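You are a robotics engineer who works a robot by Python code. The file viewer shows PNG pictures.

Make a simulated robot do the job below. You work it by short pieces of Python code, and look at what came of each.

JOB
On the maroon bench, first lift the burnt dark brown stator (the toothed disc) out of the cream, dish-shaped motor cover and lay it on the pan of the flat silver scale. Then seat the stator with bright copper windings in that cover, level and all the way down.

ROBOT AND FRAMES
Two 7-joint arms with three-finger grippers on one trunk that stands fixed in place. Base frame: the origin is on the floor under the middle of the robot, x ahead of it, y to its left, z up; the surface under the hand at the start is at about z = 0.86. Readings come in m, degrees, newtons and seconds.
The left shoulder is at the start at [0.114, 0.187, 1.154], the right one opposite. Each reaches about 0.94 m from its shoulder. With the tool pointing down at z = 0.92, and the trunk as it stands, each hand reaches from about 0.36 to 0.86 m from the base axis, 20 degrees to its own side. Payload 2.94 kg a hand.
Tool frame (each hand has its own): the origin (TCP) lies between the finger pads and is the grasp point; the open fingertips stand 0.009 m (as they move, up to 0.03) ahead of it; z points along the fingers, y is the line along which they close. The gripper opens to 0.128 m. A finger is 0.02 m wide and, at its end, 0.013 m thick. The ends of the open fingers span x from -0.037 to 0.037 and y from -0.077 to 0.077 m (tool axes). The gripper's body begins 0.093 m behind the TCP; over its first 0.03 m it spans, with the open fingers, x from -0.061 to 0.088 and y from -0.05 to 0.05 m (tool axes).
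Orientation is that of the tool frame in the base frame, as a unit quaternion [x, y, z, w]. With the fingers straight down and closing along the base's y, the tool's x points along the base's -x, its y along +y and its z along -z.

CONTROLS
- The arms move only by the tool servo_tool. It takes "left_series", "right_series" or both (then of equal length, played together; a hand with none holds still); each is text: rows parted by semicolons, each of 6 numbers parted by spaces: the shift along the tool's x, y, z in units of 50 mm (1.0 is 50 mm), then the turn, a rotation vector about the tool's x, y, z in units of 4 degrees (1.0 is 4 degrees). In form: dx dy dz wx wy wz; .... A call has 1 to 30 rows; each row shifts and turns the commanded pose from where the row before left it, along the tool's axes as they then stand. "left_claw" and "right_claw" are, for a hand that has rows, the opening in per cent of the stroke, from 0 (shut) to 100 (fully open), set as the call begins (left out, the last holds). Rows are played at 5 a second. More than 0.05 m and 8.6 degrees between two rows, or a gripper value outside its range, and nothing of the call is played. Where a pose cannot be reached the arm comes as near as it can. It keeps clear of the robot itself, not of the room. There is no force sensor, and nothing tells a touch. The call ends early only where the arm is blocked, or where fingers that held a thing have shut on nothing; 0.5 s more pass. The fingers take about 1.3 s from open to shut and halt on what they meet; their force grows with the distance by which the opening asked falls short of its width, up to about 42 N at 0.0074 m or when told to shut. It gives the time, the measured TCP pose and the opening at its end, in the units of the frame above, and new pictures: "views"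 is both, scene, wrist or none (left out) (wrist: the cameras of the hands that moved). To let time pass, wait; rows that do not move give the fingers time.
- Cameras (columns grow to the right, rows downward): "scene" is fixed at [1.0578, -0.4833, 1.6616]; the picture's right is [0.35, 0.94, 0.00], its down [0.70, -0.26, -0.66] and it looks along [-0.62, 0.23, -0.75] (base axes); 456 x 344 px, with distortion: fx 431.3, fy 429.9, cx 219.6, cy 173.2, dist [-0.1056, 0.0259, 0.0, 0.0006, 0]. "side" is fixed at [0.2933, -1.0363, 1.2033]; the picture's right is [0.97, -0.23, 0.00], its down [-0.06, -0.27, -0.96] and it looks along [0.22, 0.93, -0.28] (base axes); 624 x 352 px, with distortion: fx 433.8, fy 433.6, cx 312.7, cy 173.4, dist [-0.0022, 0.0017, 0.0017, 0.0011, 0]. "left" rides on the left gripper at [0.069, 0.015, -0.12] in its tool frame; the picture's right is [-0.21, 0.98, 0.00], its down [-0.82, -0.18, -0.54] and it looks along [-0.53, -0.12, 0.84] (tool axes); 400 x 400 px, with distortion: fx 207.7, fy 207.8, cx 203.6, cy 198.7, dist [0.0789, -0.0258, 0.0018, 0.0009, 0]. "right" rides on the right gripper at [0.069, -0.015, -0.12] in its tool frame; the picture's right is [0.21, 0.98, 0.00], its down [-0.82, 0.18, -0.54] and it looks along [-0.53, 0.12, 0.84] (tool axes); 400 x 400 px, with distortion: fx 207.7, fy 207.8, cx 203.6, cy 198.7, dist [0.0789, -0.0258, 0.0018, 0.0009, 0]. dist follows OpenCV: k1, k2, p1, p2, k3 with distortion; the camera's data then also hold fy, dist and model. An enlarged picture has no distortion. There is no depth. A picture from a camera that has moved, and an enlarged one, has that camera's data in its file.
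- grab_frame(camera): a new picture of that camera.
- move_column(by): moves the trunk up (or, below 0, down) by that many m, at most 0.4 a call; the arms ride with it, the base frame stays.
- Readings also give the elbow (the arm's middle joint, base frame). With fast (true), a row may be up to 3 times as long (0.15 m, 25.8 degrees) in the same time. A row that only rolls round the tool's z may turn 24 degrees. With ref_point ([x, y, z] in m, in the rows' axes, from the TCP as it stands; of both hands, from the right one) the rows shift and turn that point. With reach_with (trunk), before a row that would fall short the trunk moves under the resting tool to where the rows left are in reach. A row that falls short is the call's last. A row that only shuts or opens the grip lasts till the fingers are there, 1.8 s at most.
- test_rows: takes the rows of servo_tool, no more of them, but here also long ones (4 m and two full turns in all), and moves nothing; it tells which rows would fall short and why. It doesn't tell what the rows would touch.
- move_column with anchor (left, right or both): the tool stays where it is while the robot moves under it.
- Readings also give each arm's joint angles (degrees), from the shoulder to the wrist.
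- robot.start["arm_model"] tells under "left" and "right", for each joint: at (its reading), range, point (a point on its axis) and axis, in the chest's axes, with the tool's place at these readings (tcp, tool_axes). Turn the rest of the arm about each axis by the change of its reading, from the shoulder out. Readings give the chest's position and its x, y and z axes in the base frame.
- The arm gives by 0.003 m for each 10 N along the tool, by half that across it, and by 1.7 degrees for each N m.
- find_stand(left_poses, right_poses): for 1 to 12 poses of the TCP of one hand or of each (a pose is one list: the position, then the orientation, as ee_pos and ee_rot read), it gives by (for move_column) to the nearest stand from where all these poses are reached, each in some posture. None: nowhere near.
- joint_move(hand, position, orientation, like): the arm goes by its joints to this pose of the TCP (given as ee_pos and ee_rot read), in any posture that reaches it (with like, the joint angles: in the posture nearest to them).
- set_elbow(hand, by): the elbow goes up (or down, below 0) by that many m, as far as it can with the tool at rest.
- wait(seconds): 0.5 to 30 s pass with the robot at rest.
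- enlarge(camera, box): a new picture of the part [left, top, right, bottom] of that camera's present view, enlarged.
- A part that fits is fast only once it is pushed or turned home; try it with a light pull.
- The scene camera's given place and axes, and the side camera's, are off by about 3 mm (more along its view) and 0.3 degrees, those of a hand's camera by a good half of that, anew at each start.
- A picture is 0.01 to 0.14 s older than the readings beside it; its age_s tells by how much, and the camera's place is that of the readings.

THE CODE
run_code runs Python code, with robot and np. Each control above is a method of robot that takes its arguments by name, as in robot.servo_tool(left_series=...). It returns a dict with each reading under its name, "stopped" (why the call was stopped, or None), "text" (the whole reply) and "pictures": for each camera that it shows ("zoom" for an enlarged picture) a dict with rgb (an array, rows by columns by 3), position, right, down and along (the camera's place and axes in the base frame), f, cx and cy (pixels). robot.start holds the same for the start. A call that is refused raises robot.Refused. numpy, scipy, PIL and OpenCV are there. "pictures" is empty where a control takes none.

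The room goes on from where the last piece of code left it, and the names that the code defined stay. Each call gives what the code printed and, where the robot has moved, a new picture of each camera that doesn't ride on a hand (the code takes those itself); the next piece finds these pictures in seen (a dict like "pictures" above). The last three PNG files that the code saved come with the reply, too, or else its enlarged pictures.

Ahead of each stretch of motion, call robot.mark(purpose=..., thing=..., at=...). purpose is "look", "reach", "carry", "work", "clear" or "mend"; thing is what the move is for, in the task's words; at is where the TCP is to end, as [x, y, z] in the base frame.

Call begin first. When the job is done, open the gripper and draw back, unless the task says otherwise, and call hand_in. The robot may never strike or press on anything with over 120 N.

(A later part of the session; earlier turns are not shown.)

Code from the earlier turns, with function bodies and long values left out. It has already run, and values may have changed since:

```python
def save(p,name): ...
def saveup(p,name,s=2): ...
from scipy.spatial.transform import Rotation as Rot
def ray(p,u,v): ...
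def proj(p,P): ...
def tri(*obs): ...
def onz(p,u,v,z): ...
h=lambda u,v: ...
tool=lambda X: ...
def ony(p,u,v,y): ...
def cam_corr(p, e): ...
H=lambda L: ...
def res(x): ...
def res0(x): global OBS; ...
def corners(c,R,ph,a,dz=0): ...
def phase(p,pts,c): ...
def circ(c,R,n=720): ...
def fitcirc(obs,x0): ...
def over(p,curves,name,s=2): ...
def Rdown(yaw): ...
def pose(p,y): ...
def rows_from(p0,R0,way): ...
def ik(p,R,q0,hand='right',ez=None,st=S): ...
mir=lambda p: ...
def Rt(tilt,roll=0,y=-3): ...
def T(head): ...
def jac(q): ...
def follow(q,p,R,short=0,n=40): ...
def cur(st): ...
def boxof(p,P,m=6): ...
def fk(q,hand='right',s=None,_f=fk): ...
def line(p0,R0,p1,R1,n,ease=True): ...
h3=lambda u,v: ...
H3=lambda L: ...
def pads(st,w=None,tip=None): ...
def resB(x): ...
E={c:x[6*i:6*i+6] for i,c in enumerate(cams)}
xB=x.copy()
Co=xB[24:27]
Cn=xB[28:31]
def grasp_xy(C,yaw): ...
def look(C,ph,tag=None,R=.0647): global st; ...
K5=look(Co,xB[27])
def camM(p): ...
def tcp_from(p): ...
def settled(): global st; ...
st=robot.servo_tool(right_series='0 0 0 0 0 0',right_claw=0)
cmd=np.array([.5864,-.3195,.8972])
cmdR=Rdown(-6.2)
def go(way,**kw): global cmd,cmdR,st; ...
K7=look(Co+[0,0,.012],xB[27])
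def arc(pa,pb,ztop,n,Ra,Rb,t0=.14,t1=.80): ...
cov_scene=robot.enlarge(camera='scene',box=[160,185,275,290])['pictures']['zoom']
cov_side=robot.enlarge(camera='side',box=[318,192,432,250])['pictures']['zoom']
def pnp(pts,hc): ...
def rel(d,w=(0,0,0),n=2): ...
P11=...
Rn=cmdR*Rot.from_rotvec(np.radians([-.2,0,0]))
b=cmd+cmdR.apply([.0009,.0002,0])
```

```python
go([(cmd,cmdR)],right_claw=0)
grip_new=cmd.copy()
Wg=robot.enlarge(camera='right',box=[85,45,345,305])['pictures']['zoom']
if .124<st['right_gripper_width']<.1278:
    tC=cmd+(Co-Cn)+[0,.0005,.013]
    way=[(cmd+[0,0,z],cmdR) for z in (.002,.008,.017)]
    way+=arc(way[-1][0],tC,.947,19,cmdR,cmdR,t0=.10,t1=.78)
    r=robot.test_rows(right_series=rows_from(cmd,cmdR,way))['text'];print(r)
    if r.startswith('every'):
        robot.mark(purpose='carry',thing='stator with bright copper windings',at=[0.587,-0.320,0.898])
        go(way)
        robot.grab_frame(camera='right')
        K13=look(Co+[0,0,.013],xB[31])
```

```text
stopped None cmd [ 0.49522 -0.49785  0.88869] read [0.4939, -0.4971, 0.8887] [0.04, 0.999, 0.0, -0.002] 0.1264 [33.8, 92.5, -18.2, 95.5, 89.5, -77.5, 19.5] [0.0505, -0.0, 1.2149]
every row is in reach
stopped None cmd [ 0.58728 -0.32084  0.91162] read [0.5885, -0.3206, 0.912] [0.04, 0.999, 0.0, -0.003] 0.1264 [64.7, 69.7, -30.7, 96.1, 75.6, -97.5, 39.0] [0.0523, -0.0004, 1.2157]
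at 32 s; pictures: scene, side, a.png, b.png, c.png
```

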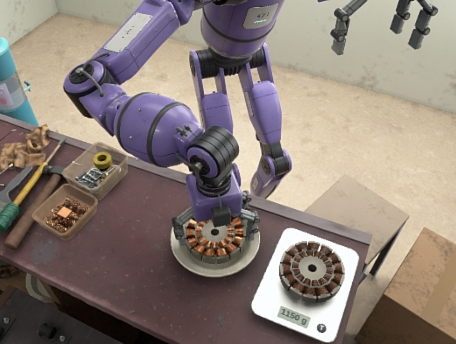

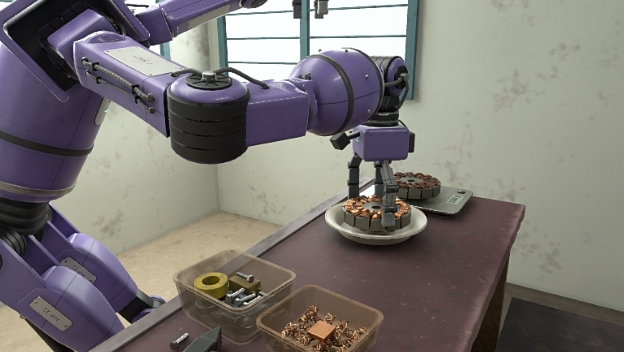

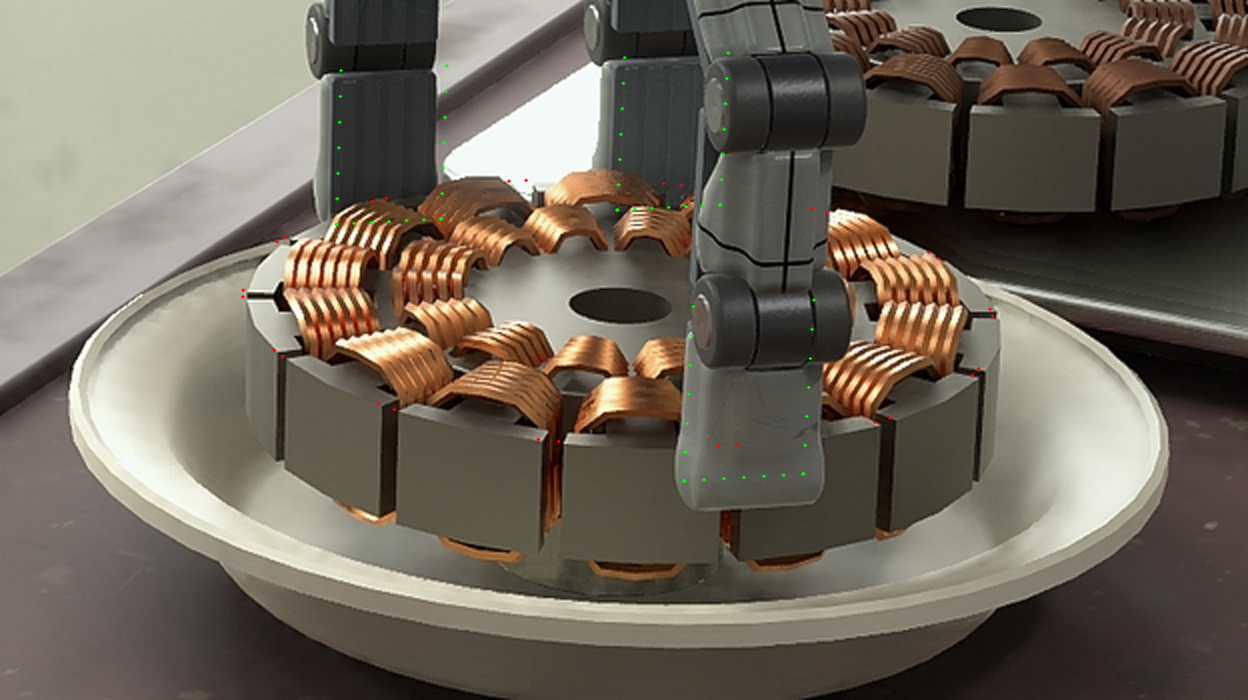

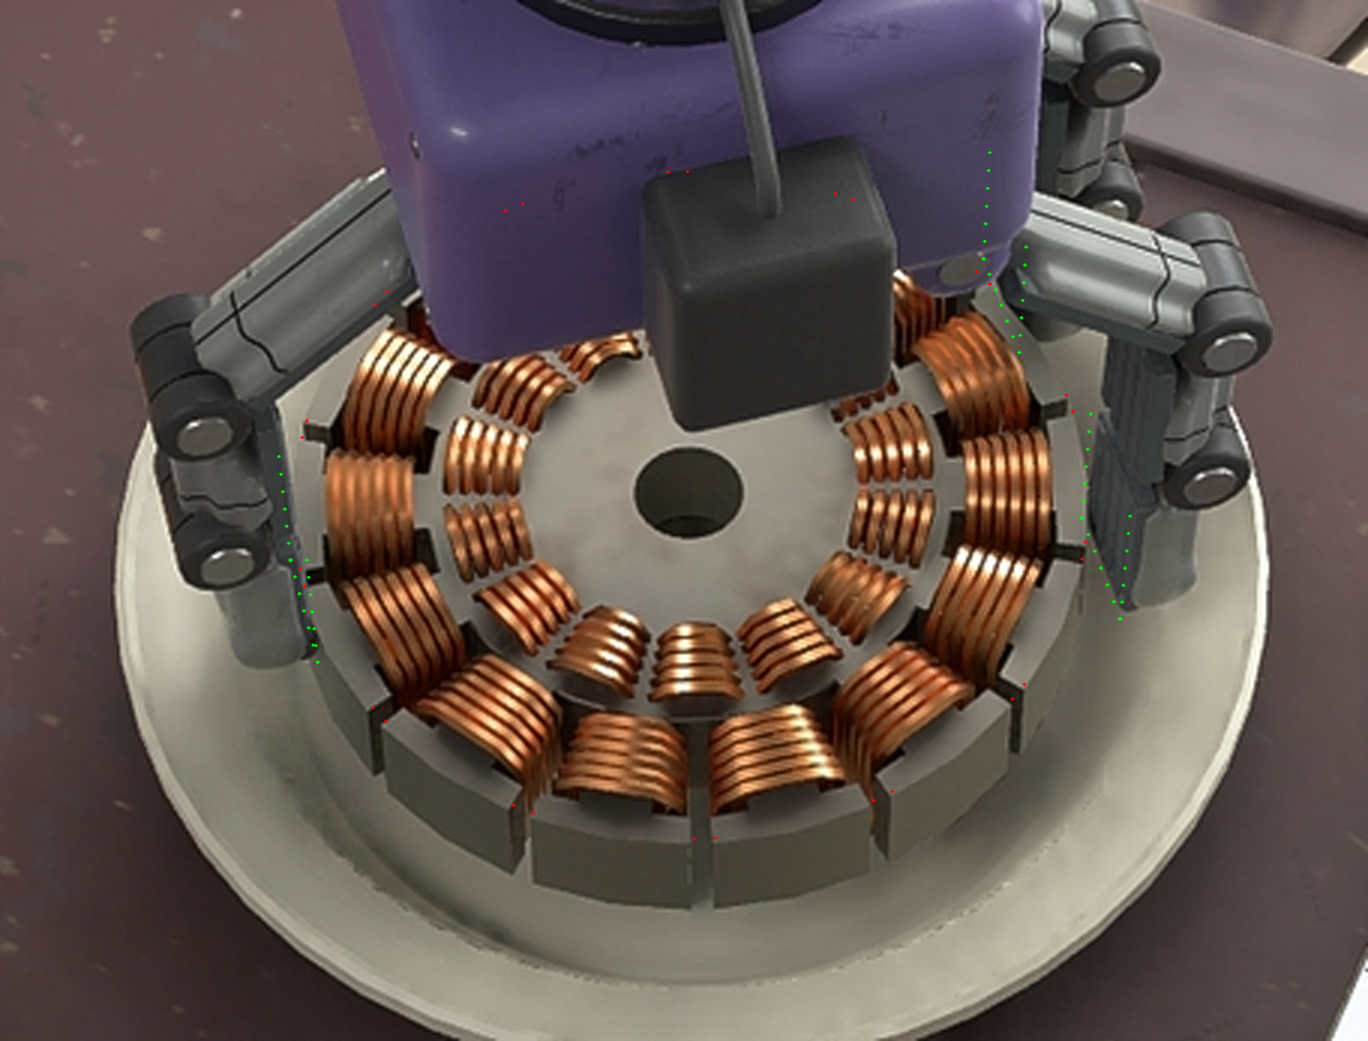

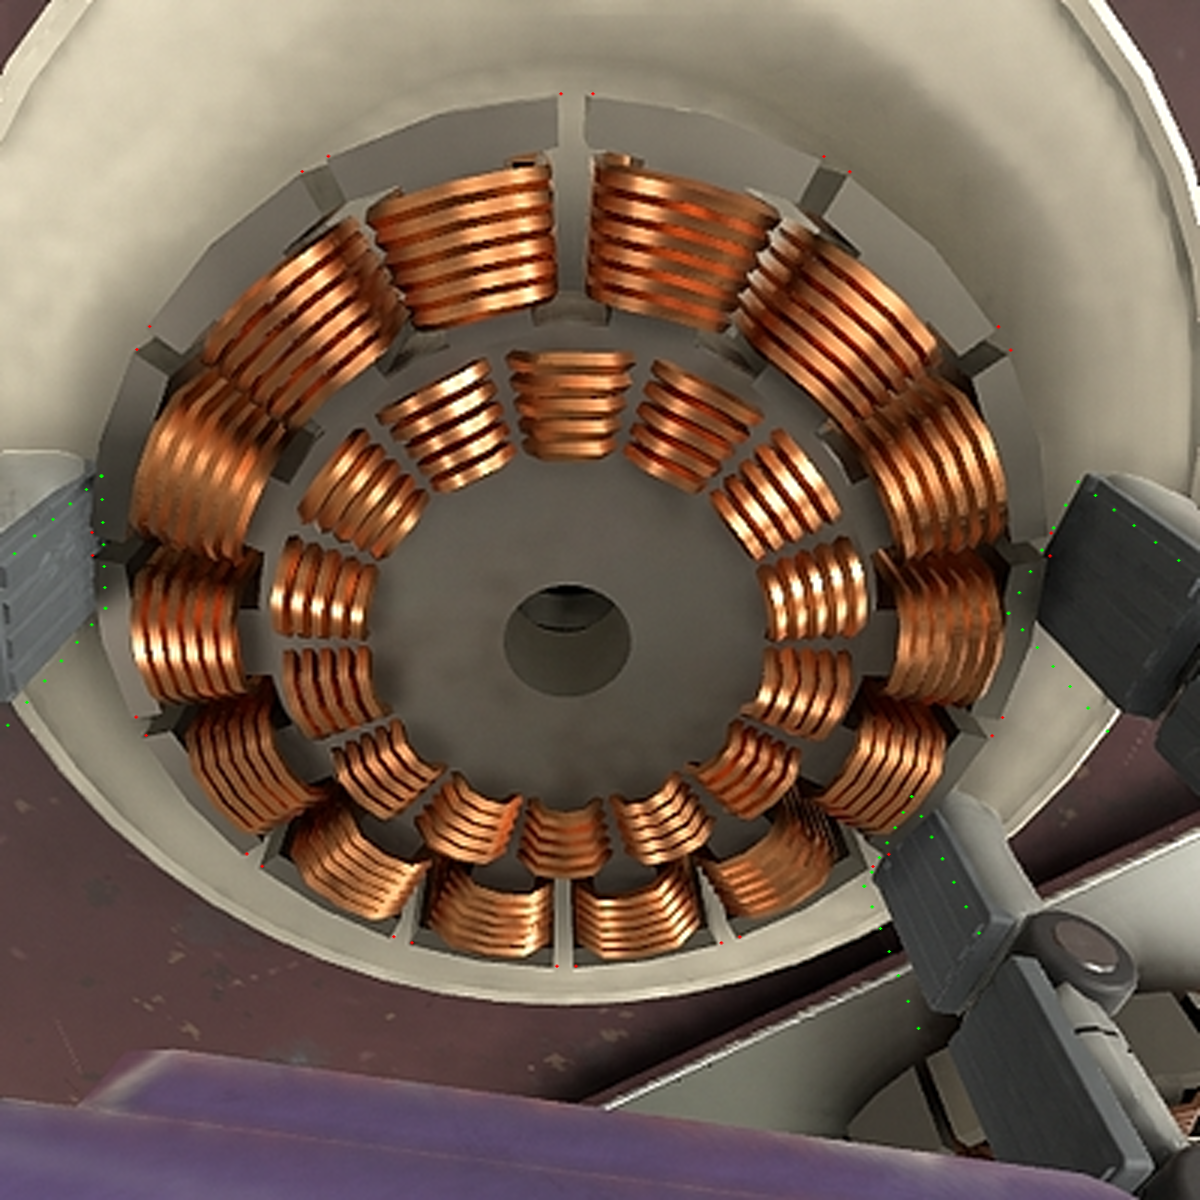

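```python
def ctr(K,us,uc): return tri((cam_corr(K['side'],E['side']),*h(*us)),(cam_corr(K['scene'],E['scene']),*h3(*uc)))
ref,r0=ctr(K5,(617,310),(686,487.5));print(ref,r0)
print(ctr(K7,(618,302),(692.5,487)))
now,r1=ctr(K13,(621,306),(689,493));print(now,r1,now-ref)
print('boss',tri((cam_corr(cov_side,E['side']),*h(624,379)),(cam_corr(cov_scene,E['scene']),*h(441,363))))
```

```text
[ 0.58651 -0.31811  0.89537] [0.0002, 0.0002]
(array([ 0.58709, -0.31825,  0.9079 ]), [0.0002, 0.0002])
[ 0.58731 -0.31887  0.90849] [0.0003, 0.0003] [ 0.0008  -0.00075  0.01313]
boss (array([ 0.58663, -0.31818,  0.87526]), [0.0001, 0.0001])
at 32 s; pictures: none, as the robot has not moved
```

```python
b=cmd+[-.0006,.0007,0]
robot.mark(purpose='carry',thing='stator with bright copper windings',at=[float(v) for v in b-[0,0,.0145]])
go([(b-[0,0,z],cmdR) for z in (.002,.0055,.009,.0118,.0136,.0148)])
robot.grab_frame(camera='right')
K14=look(Co,xB[31])
```

```text
stopped None cmd [ 0.58668 -0.32014  0.89682] read [0.5876, -0.3205, 0.8982] [0.04, 0.999, 0.0, -0.002] 0.1264 [63.7, 69.2, -31.1, 95.7, 74.6, -96.2, 38.7] [0.0518, -0.0003, 1.2158]
at 33 s; pictures: scene, side, a.png, b.png, c.png
```

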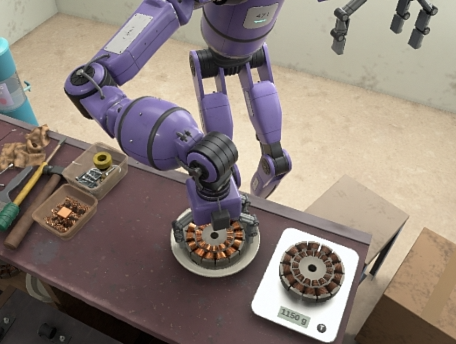

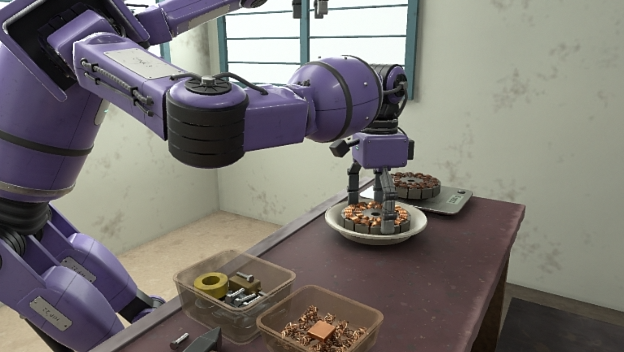

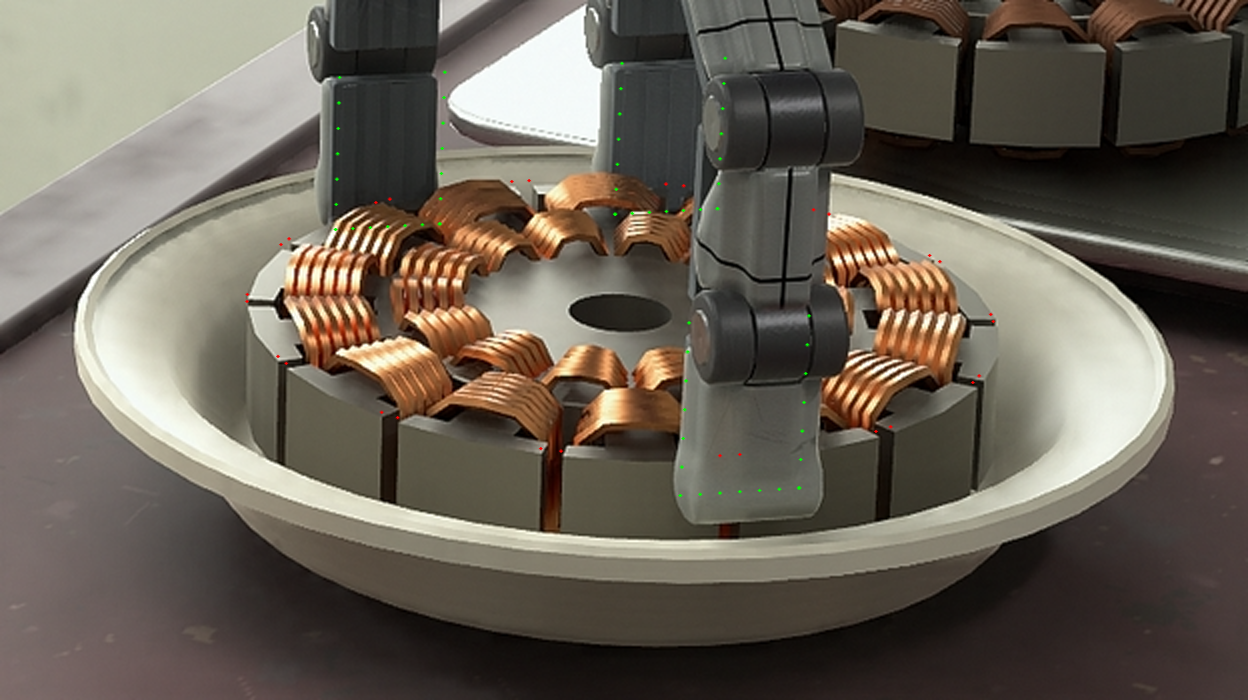

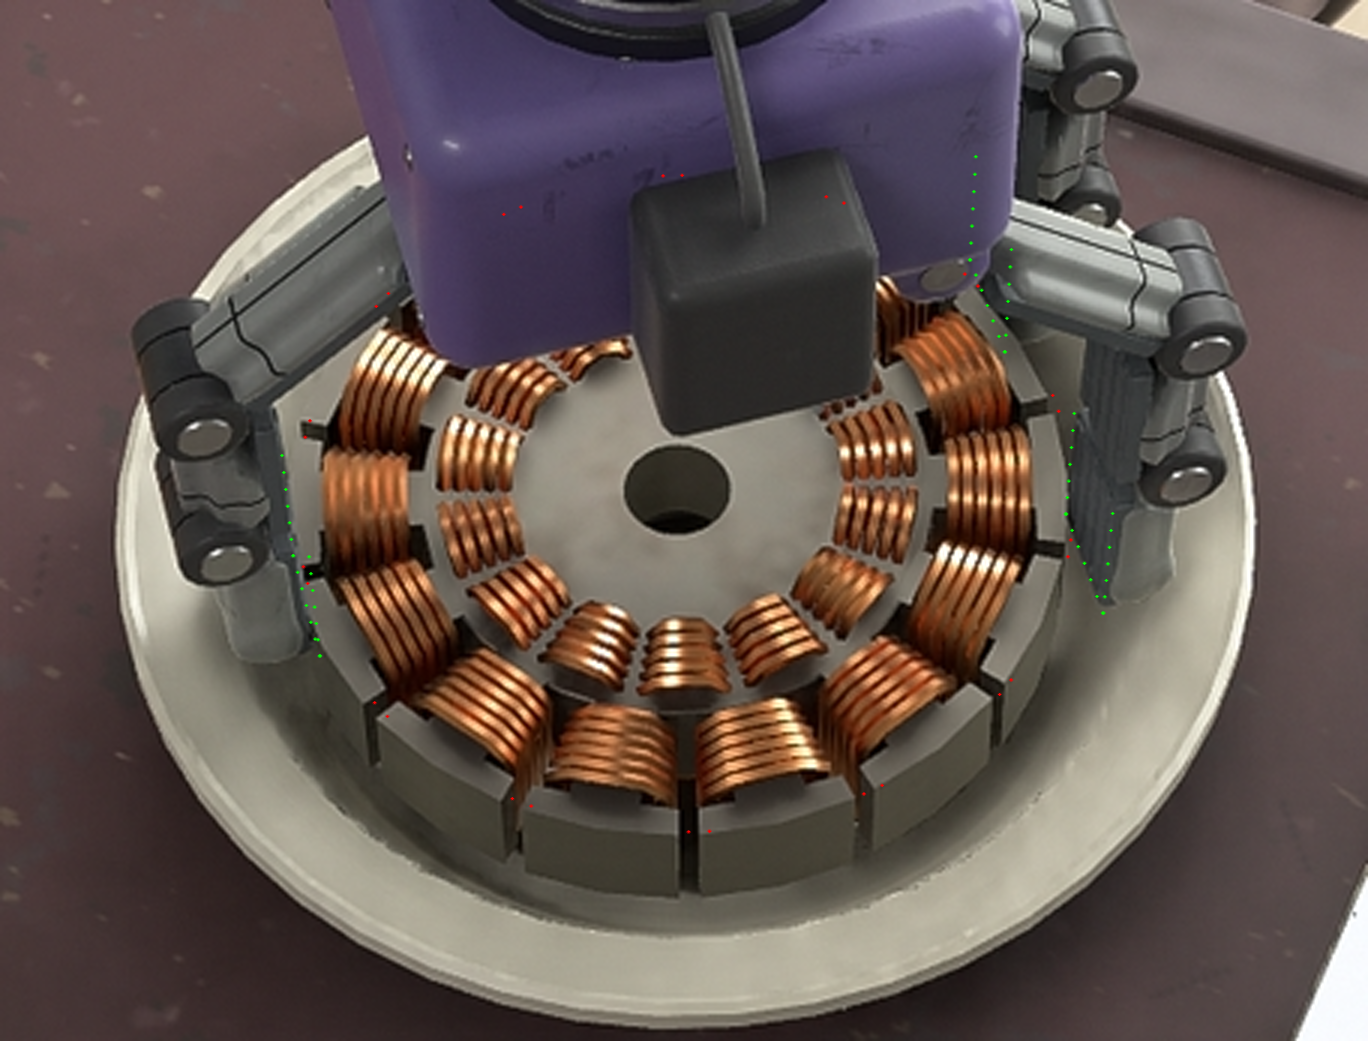

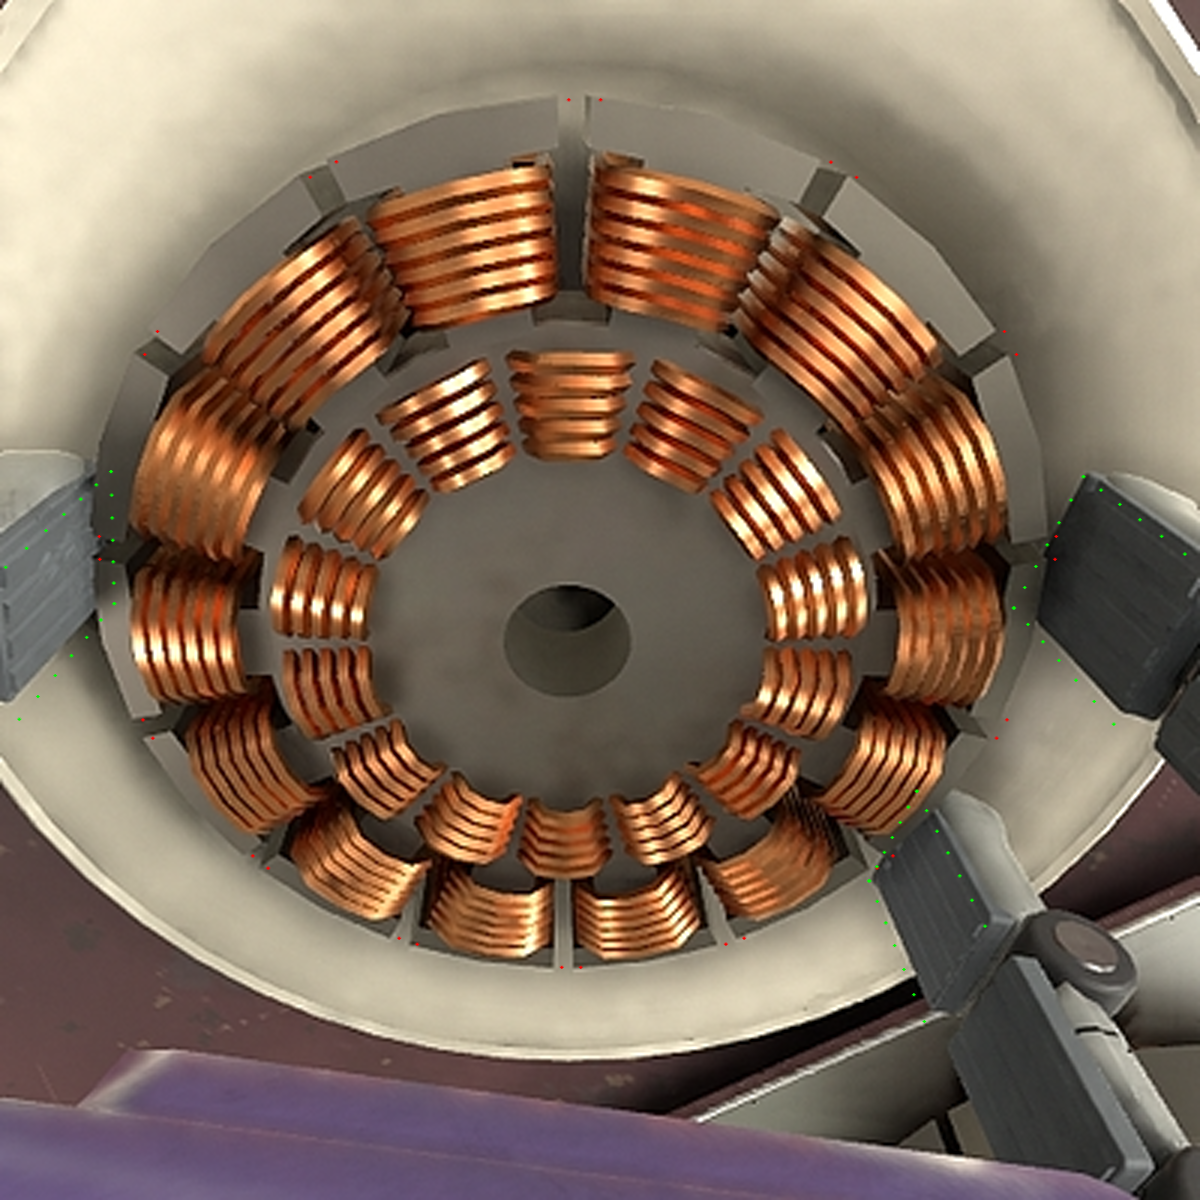

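```python
now,r1=ctr(K14,(620,312.5),(677,490));print(now,r1,now-ref)
```

```text
[ 0.58649 -0.31969  0.89548] [0.0001, 0.0001] [-0.00003 -0.00158  0.00012]
at 33 s; pictures: none, as the robot has not moved
```

```python
robot.mark(purpose='clear',thing='stator with bright copper windings',at=[0.53,-0.39,1.04])
go([(cmd,cmdR)],right_claw=100)
robot.grab_frame(camera='right')
K15=look(Co,xB[31])
```

```text
stopped None cmd [ 0.58668 -0.32014  0.89682] read [0.5859, -0.3216, 0.8979] [0.04, 0.999, 0.001, -0.002] 0.1279 [63.5, 69.1, -31.1, 95.5, 74.5, -96.0, 38.5] [0.0516, 0.0007, 1.2155]
at 34 s; pictures: scene, side, a.png, b.png, c.png
```

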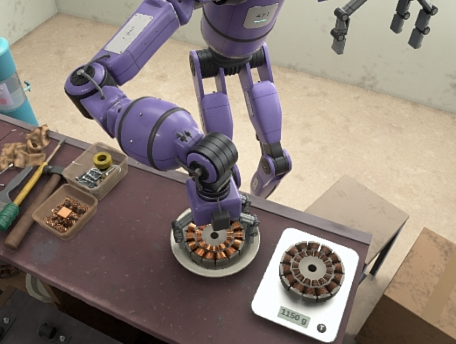

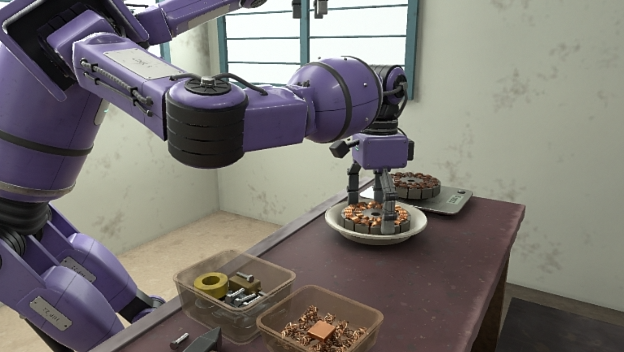

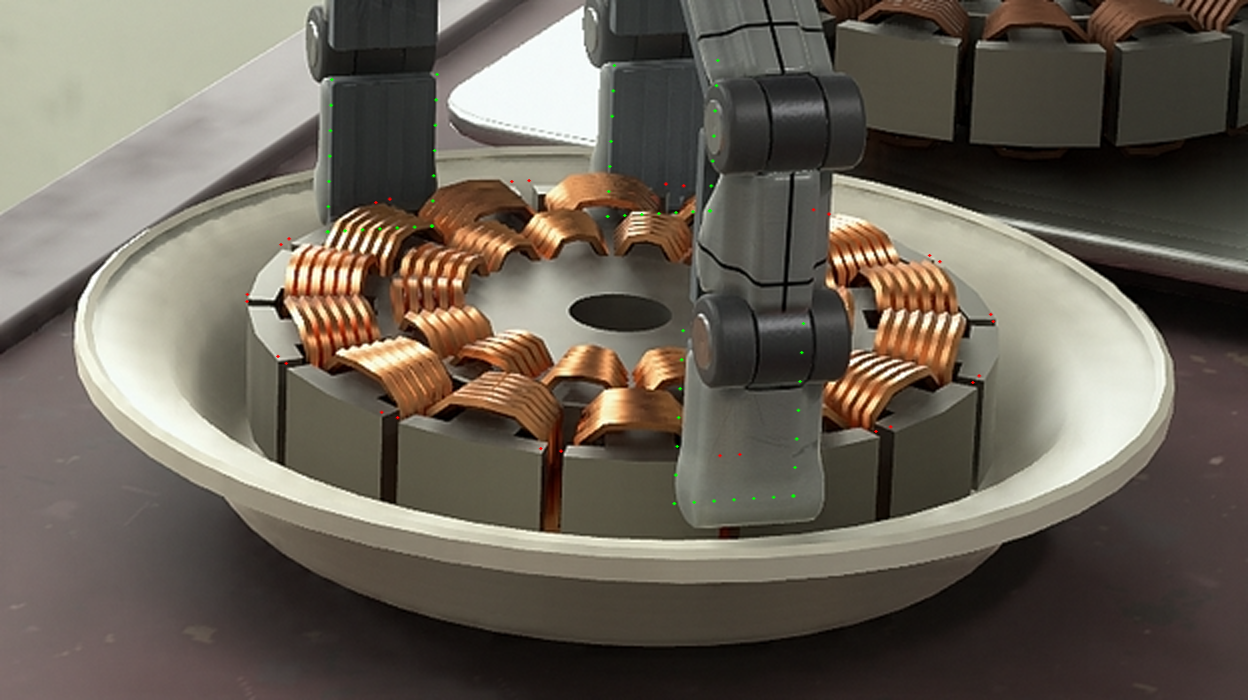

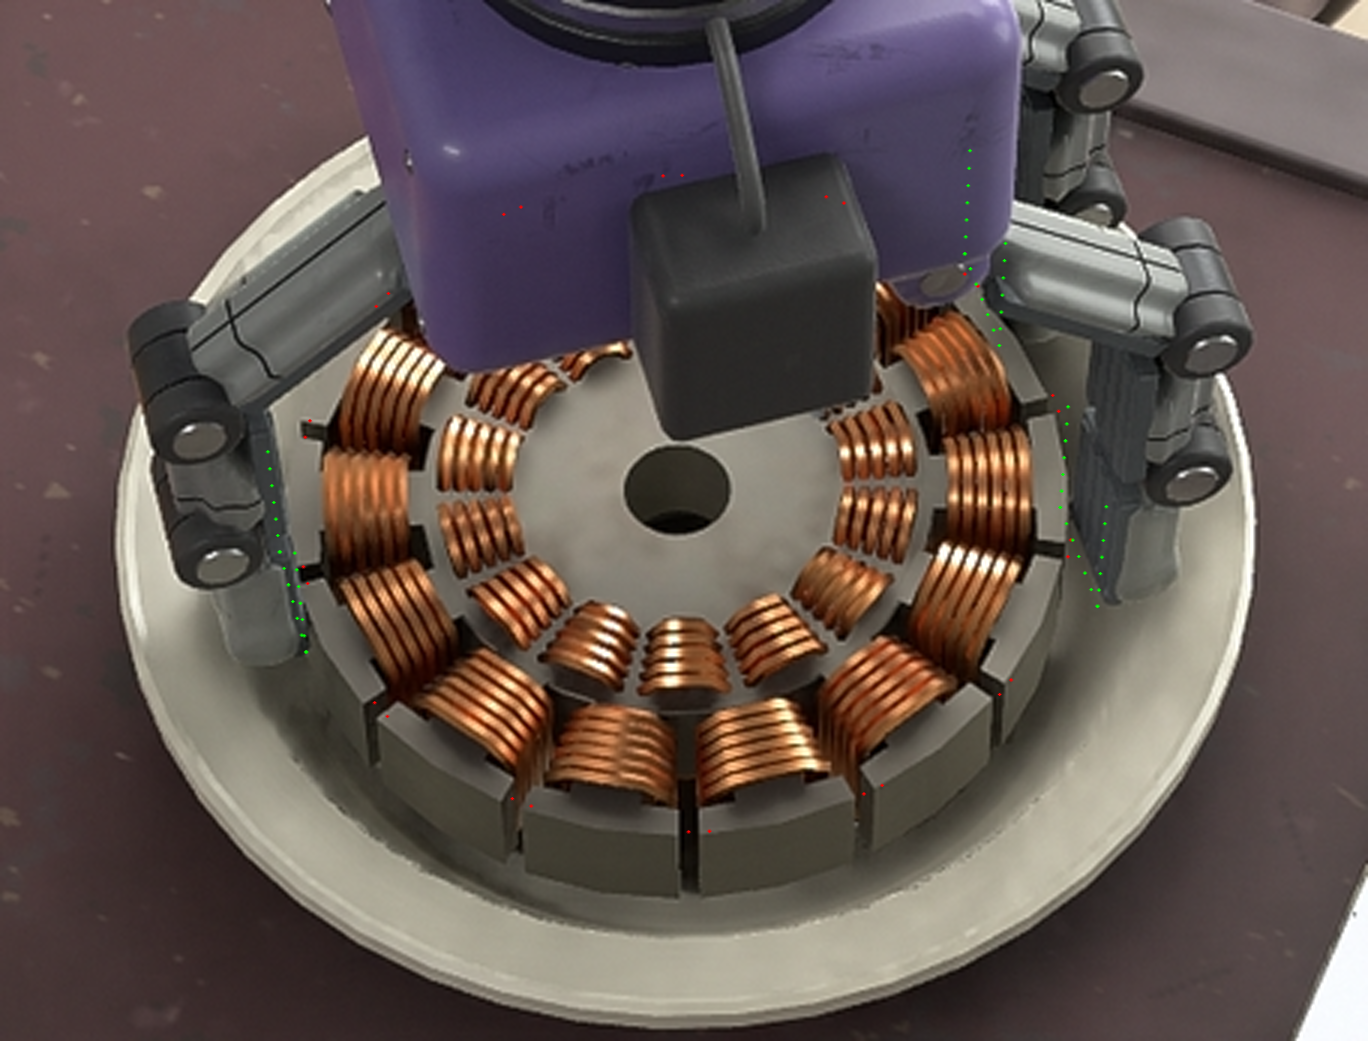

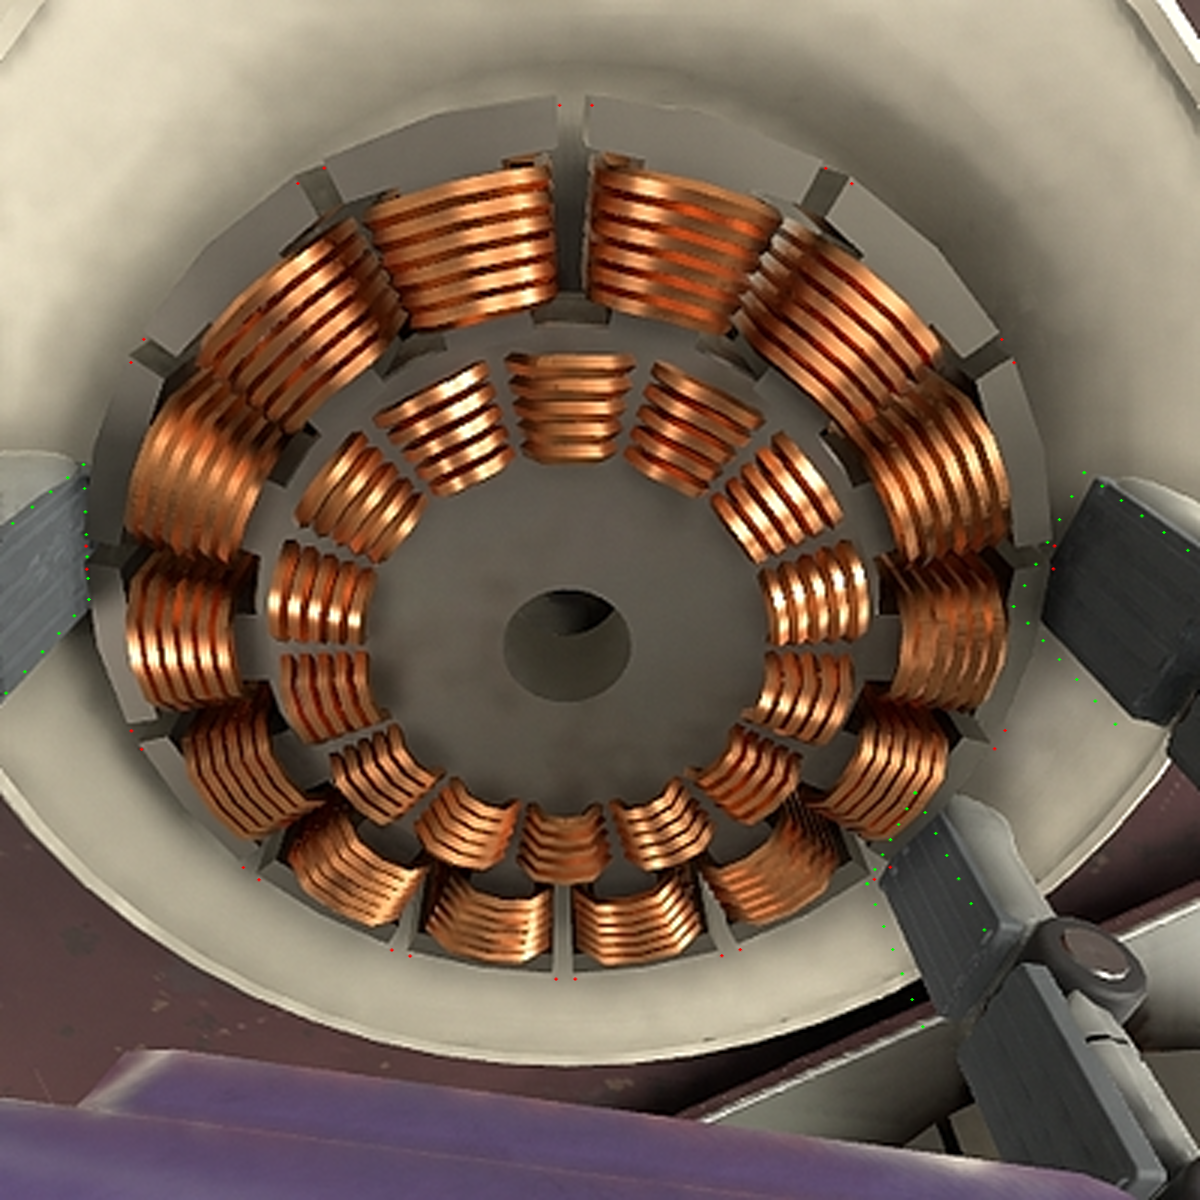

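```python
b=cmd.copy()
way=[(b+d,cmdR) for d in np.array([[0,0,.002],[0,0,.006],[0,0,.012],[0,0,.023],[-.002,-.003,.043],[-.009,-.012,.068],[-.021,-.027,.094],[-.036,-.045,.117],[-.049,-.061,.134],[-.056,-.069,.143]])]
r=robot.test_rows(right_series=rows_from(cmd,cmdR,way))['text'];print(r)
if r.startswith('every'):
    robot.mark(purpose='clear',thing='stator with bright copper windings',at=[float(v) for v in way[-1][0]])
    go(way)
    robot.grab_frame(camera='right')
    K16=look(Co+now-ref,xB[31])
    saveup(robot.enlarge(camera='scene',box=[160,185,375,344])['pictures']['zoom'],'c.png')
```

```text
every row is in reach
stopped None cmd [ 0.53068 -0.38914  1.03982] read [0.5281, -0.3891, 1.041] [0.04, 0.999, 0.001, -0.001] 0.1279 [60.1, 87.9, -18.6, 102.9, 91.8, -102.3, 35.6] [0.0517, 0.0006, 1.2158]
at 37 s; pictures: scene, side, a.png, b.png, c.png
```

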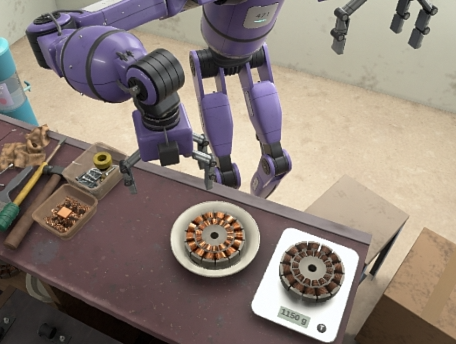

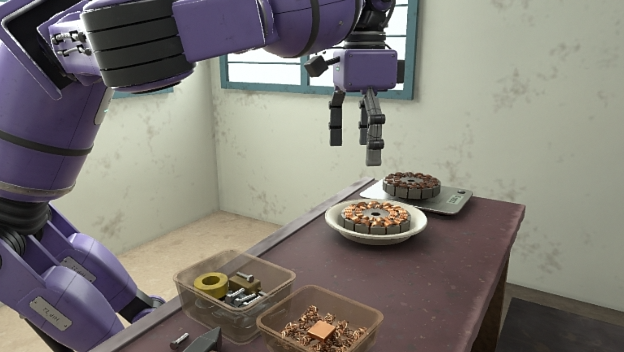

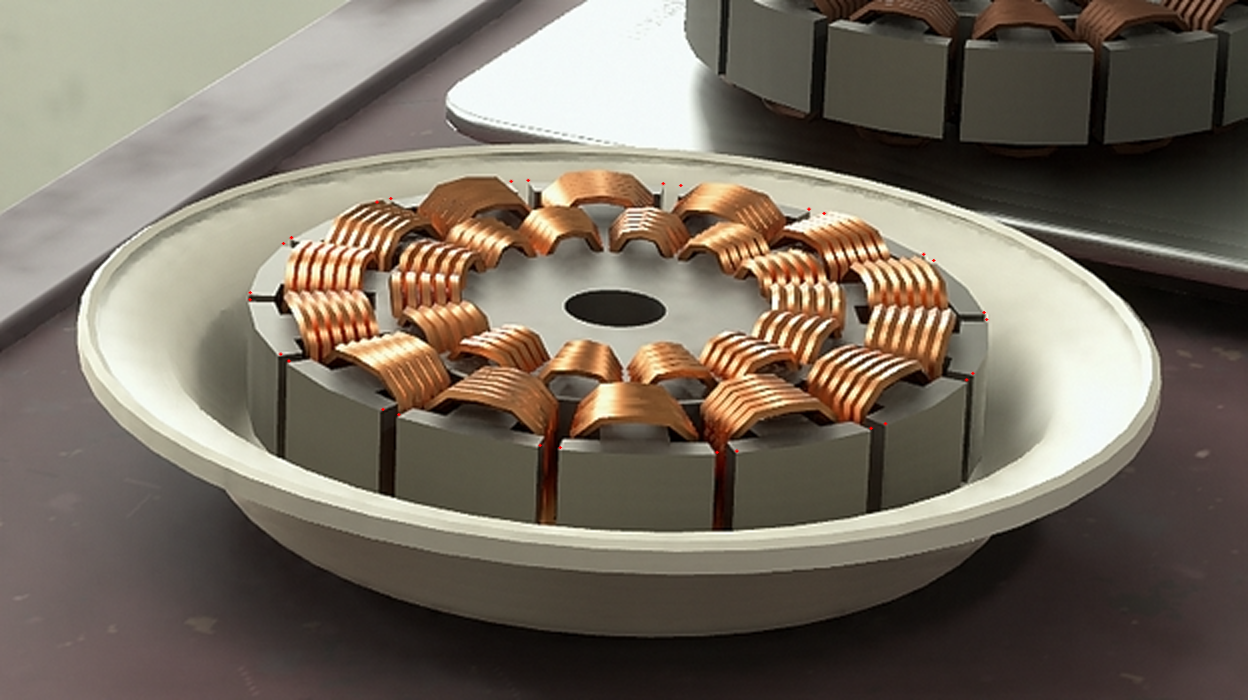

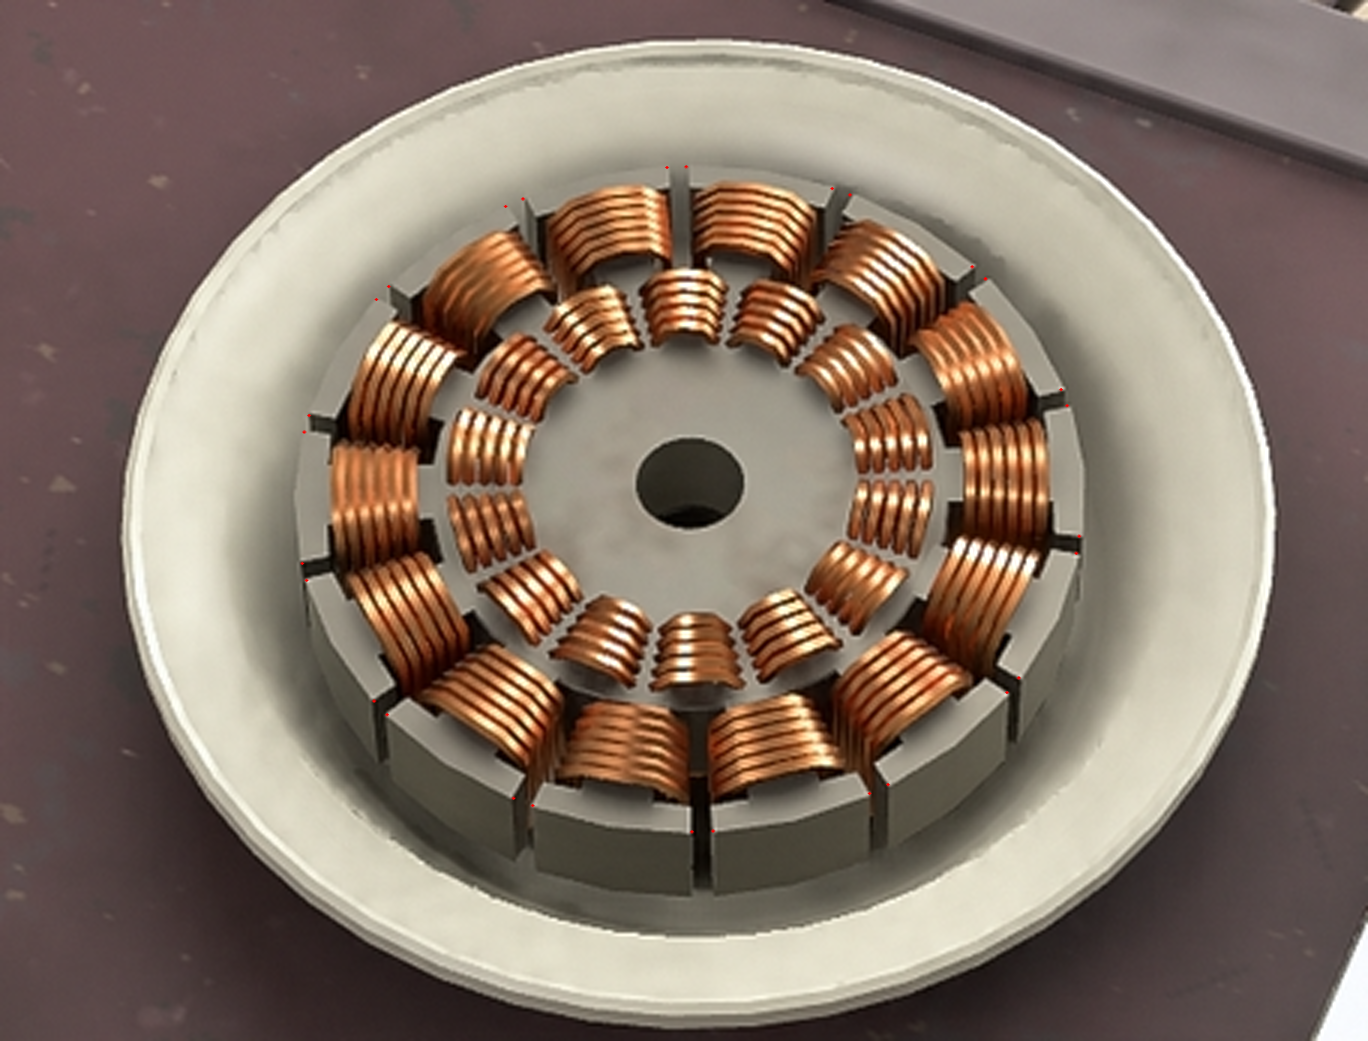

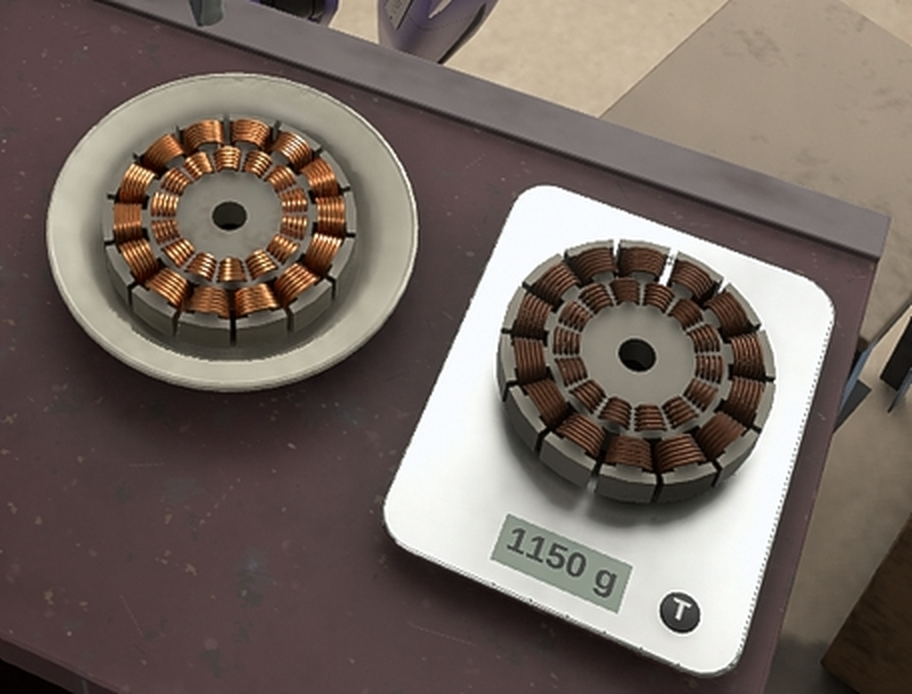

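Request:
hand_in()

```text
Handed in.
```

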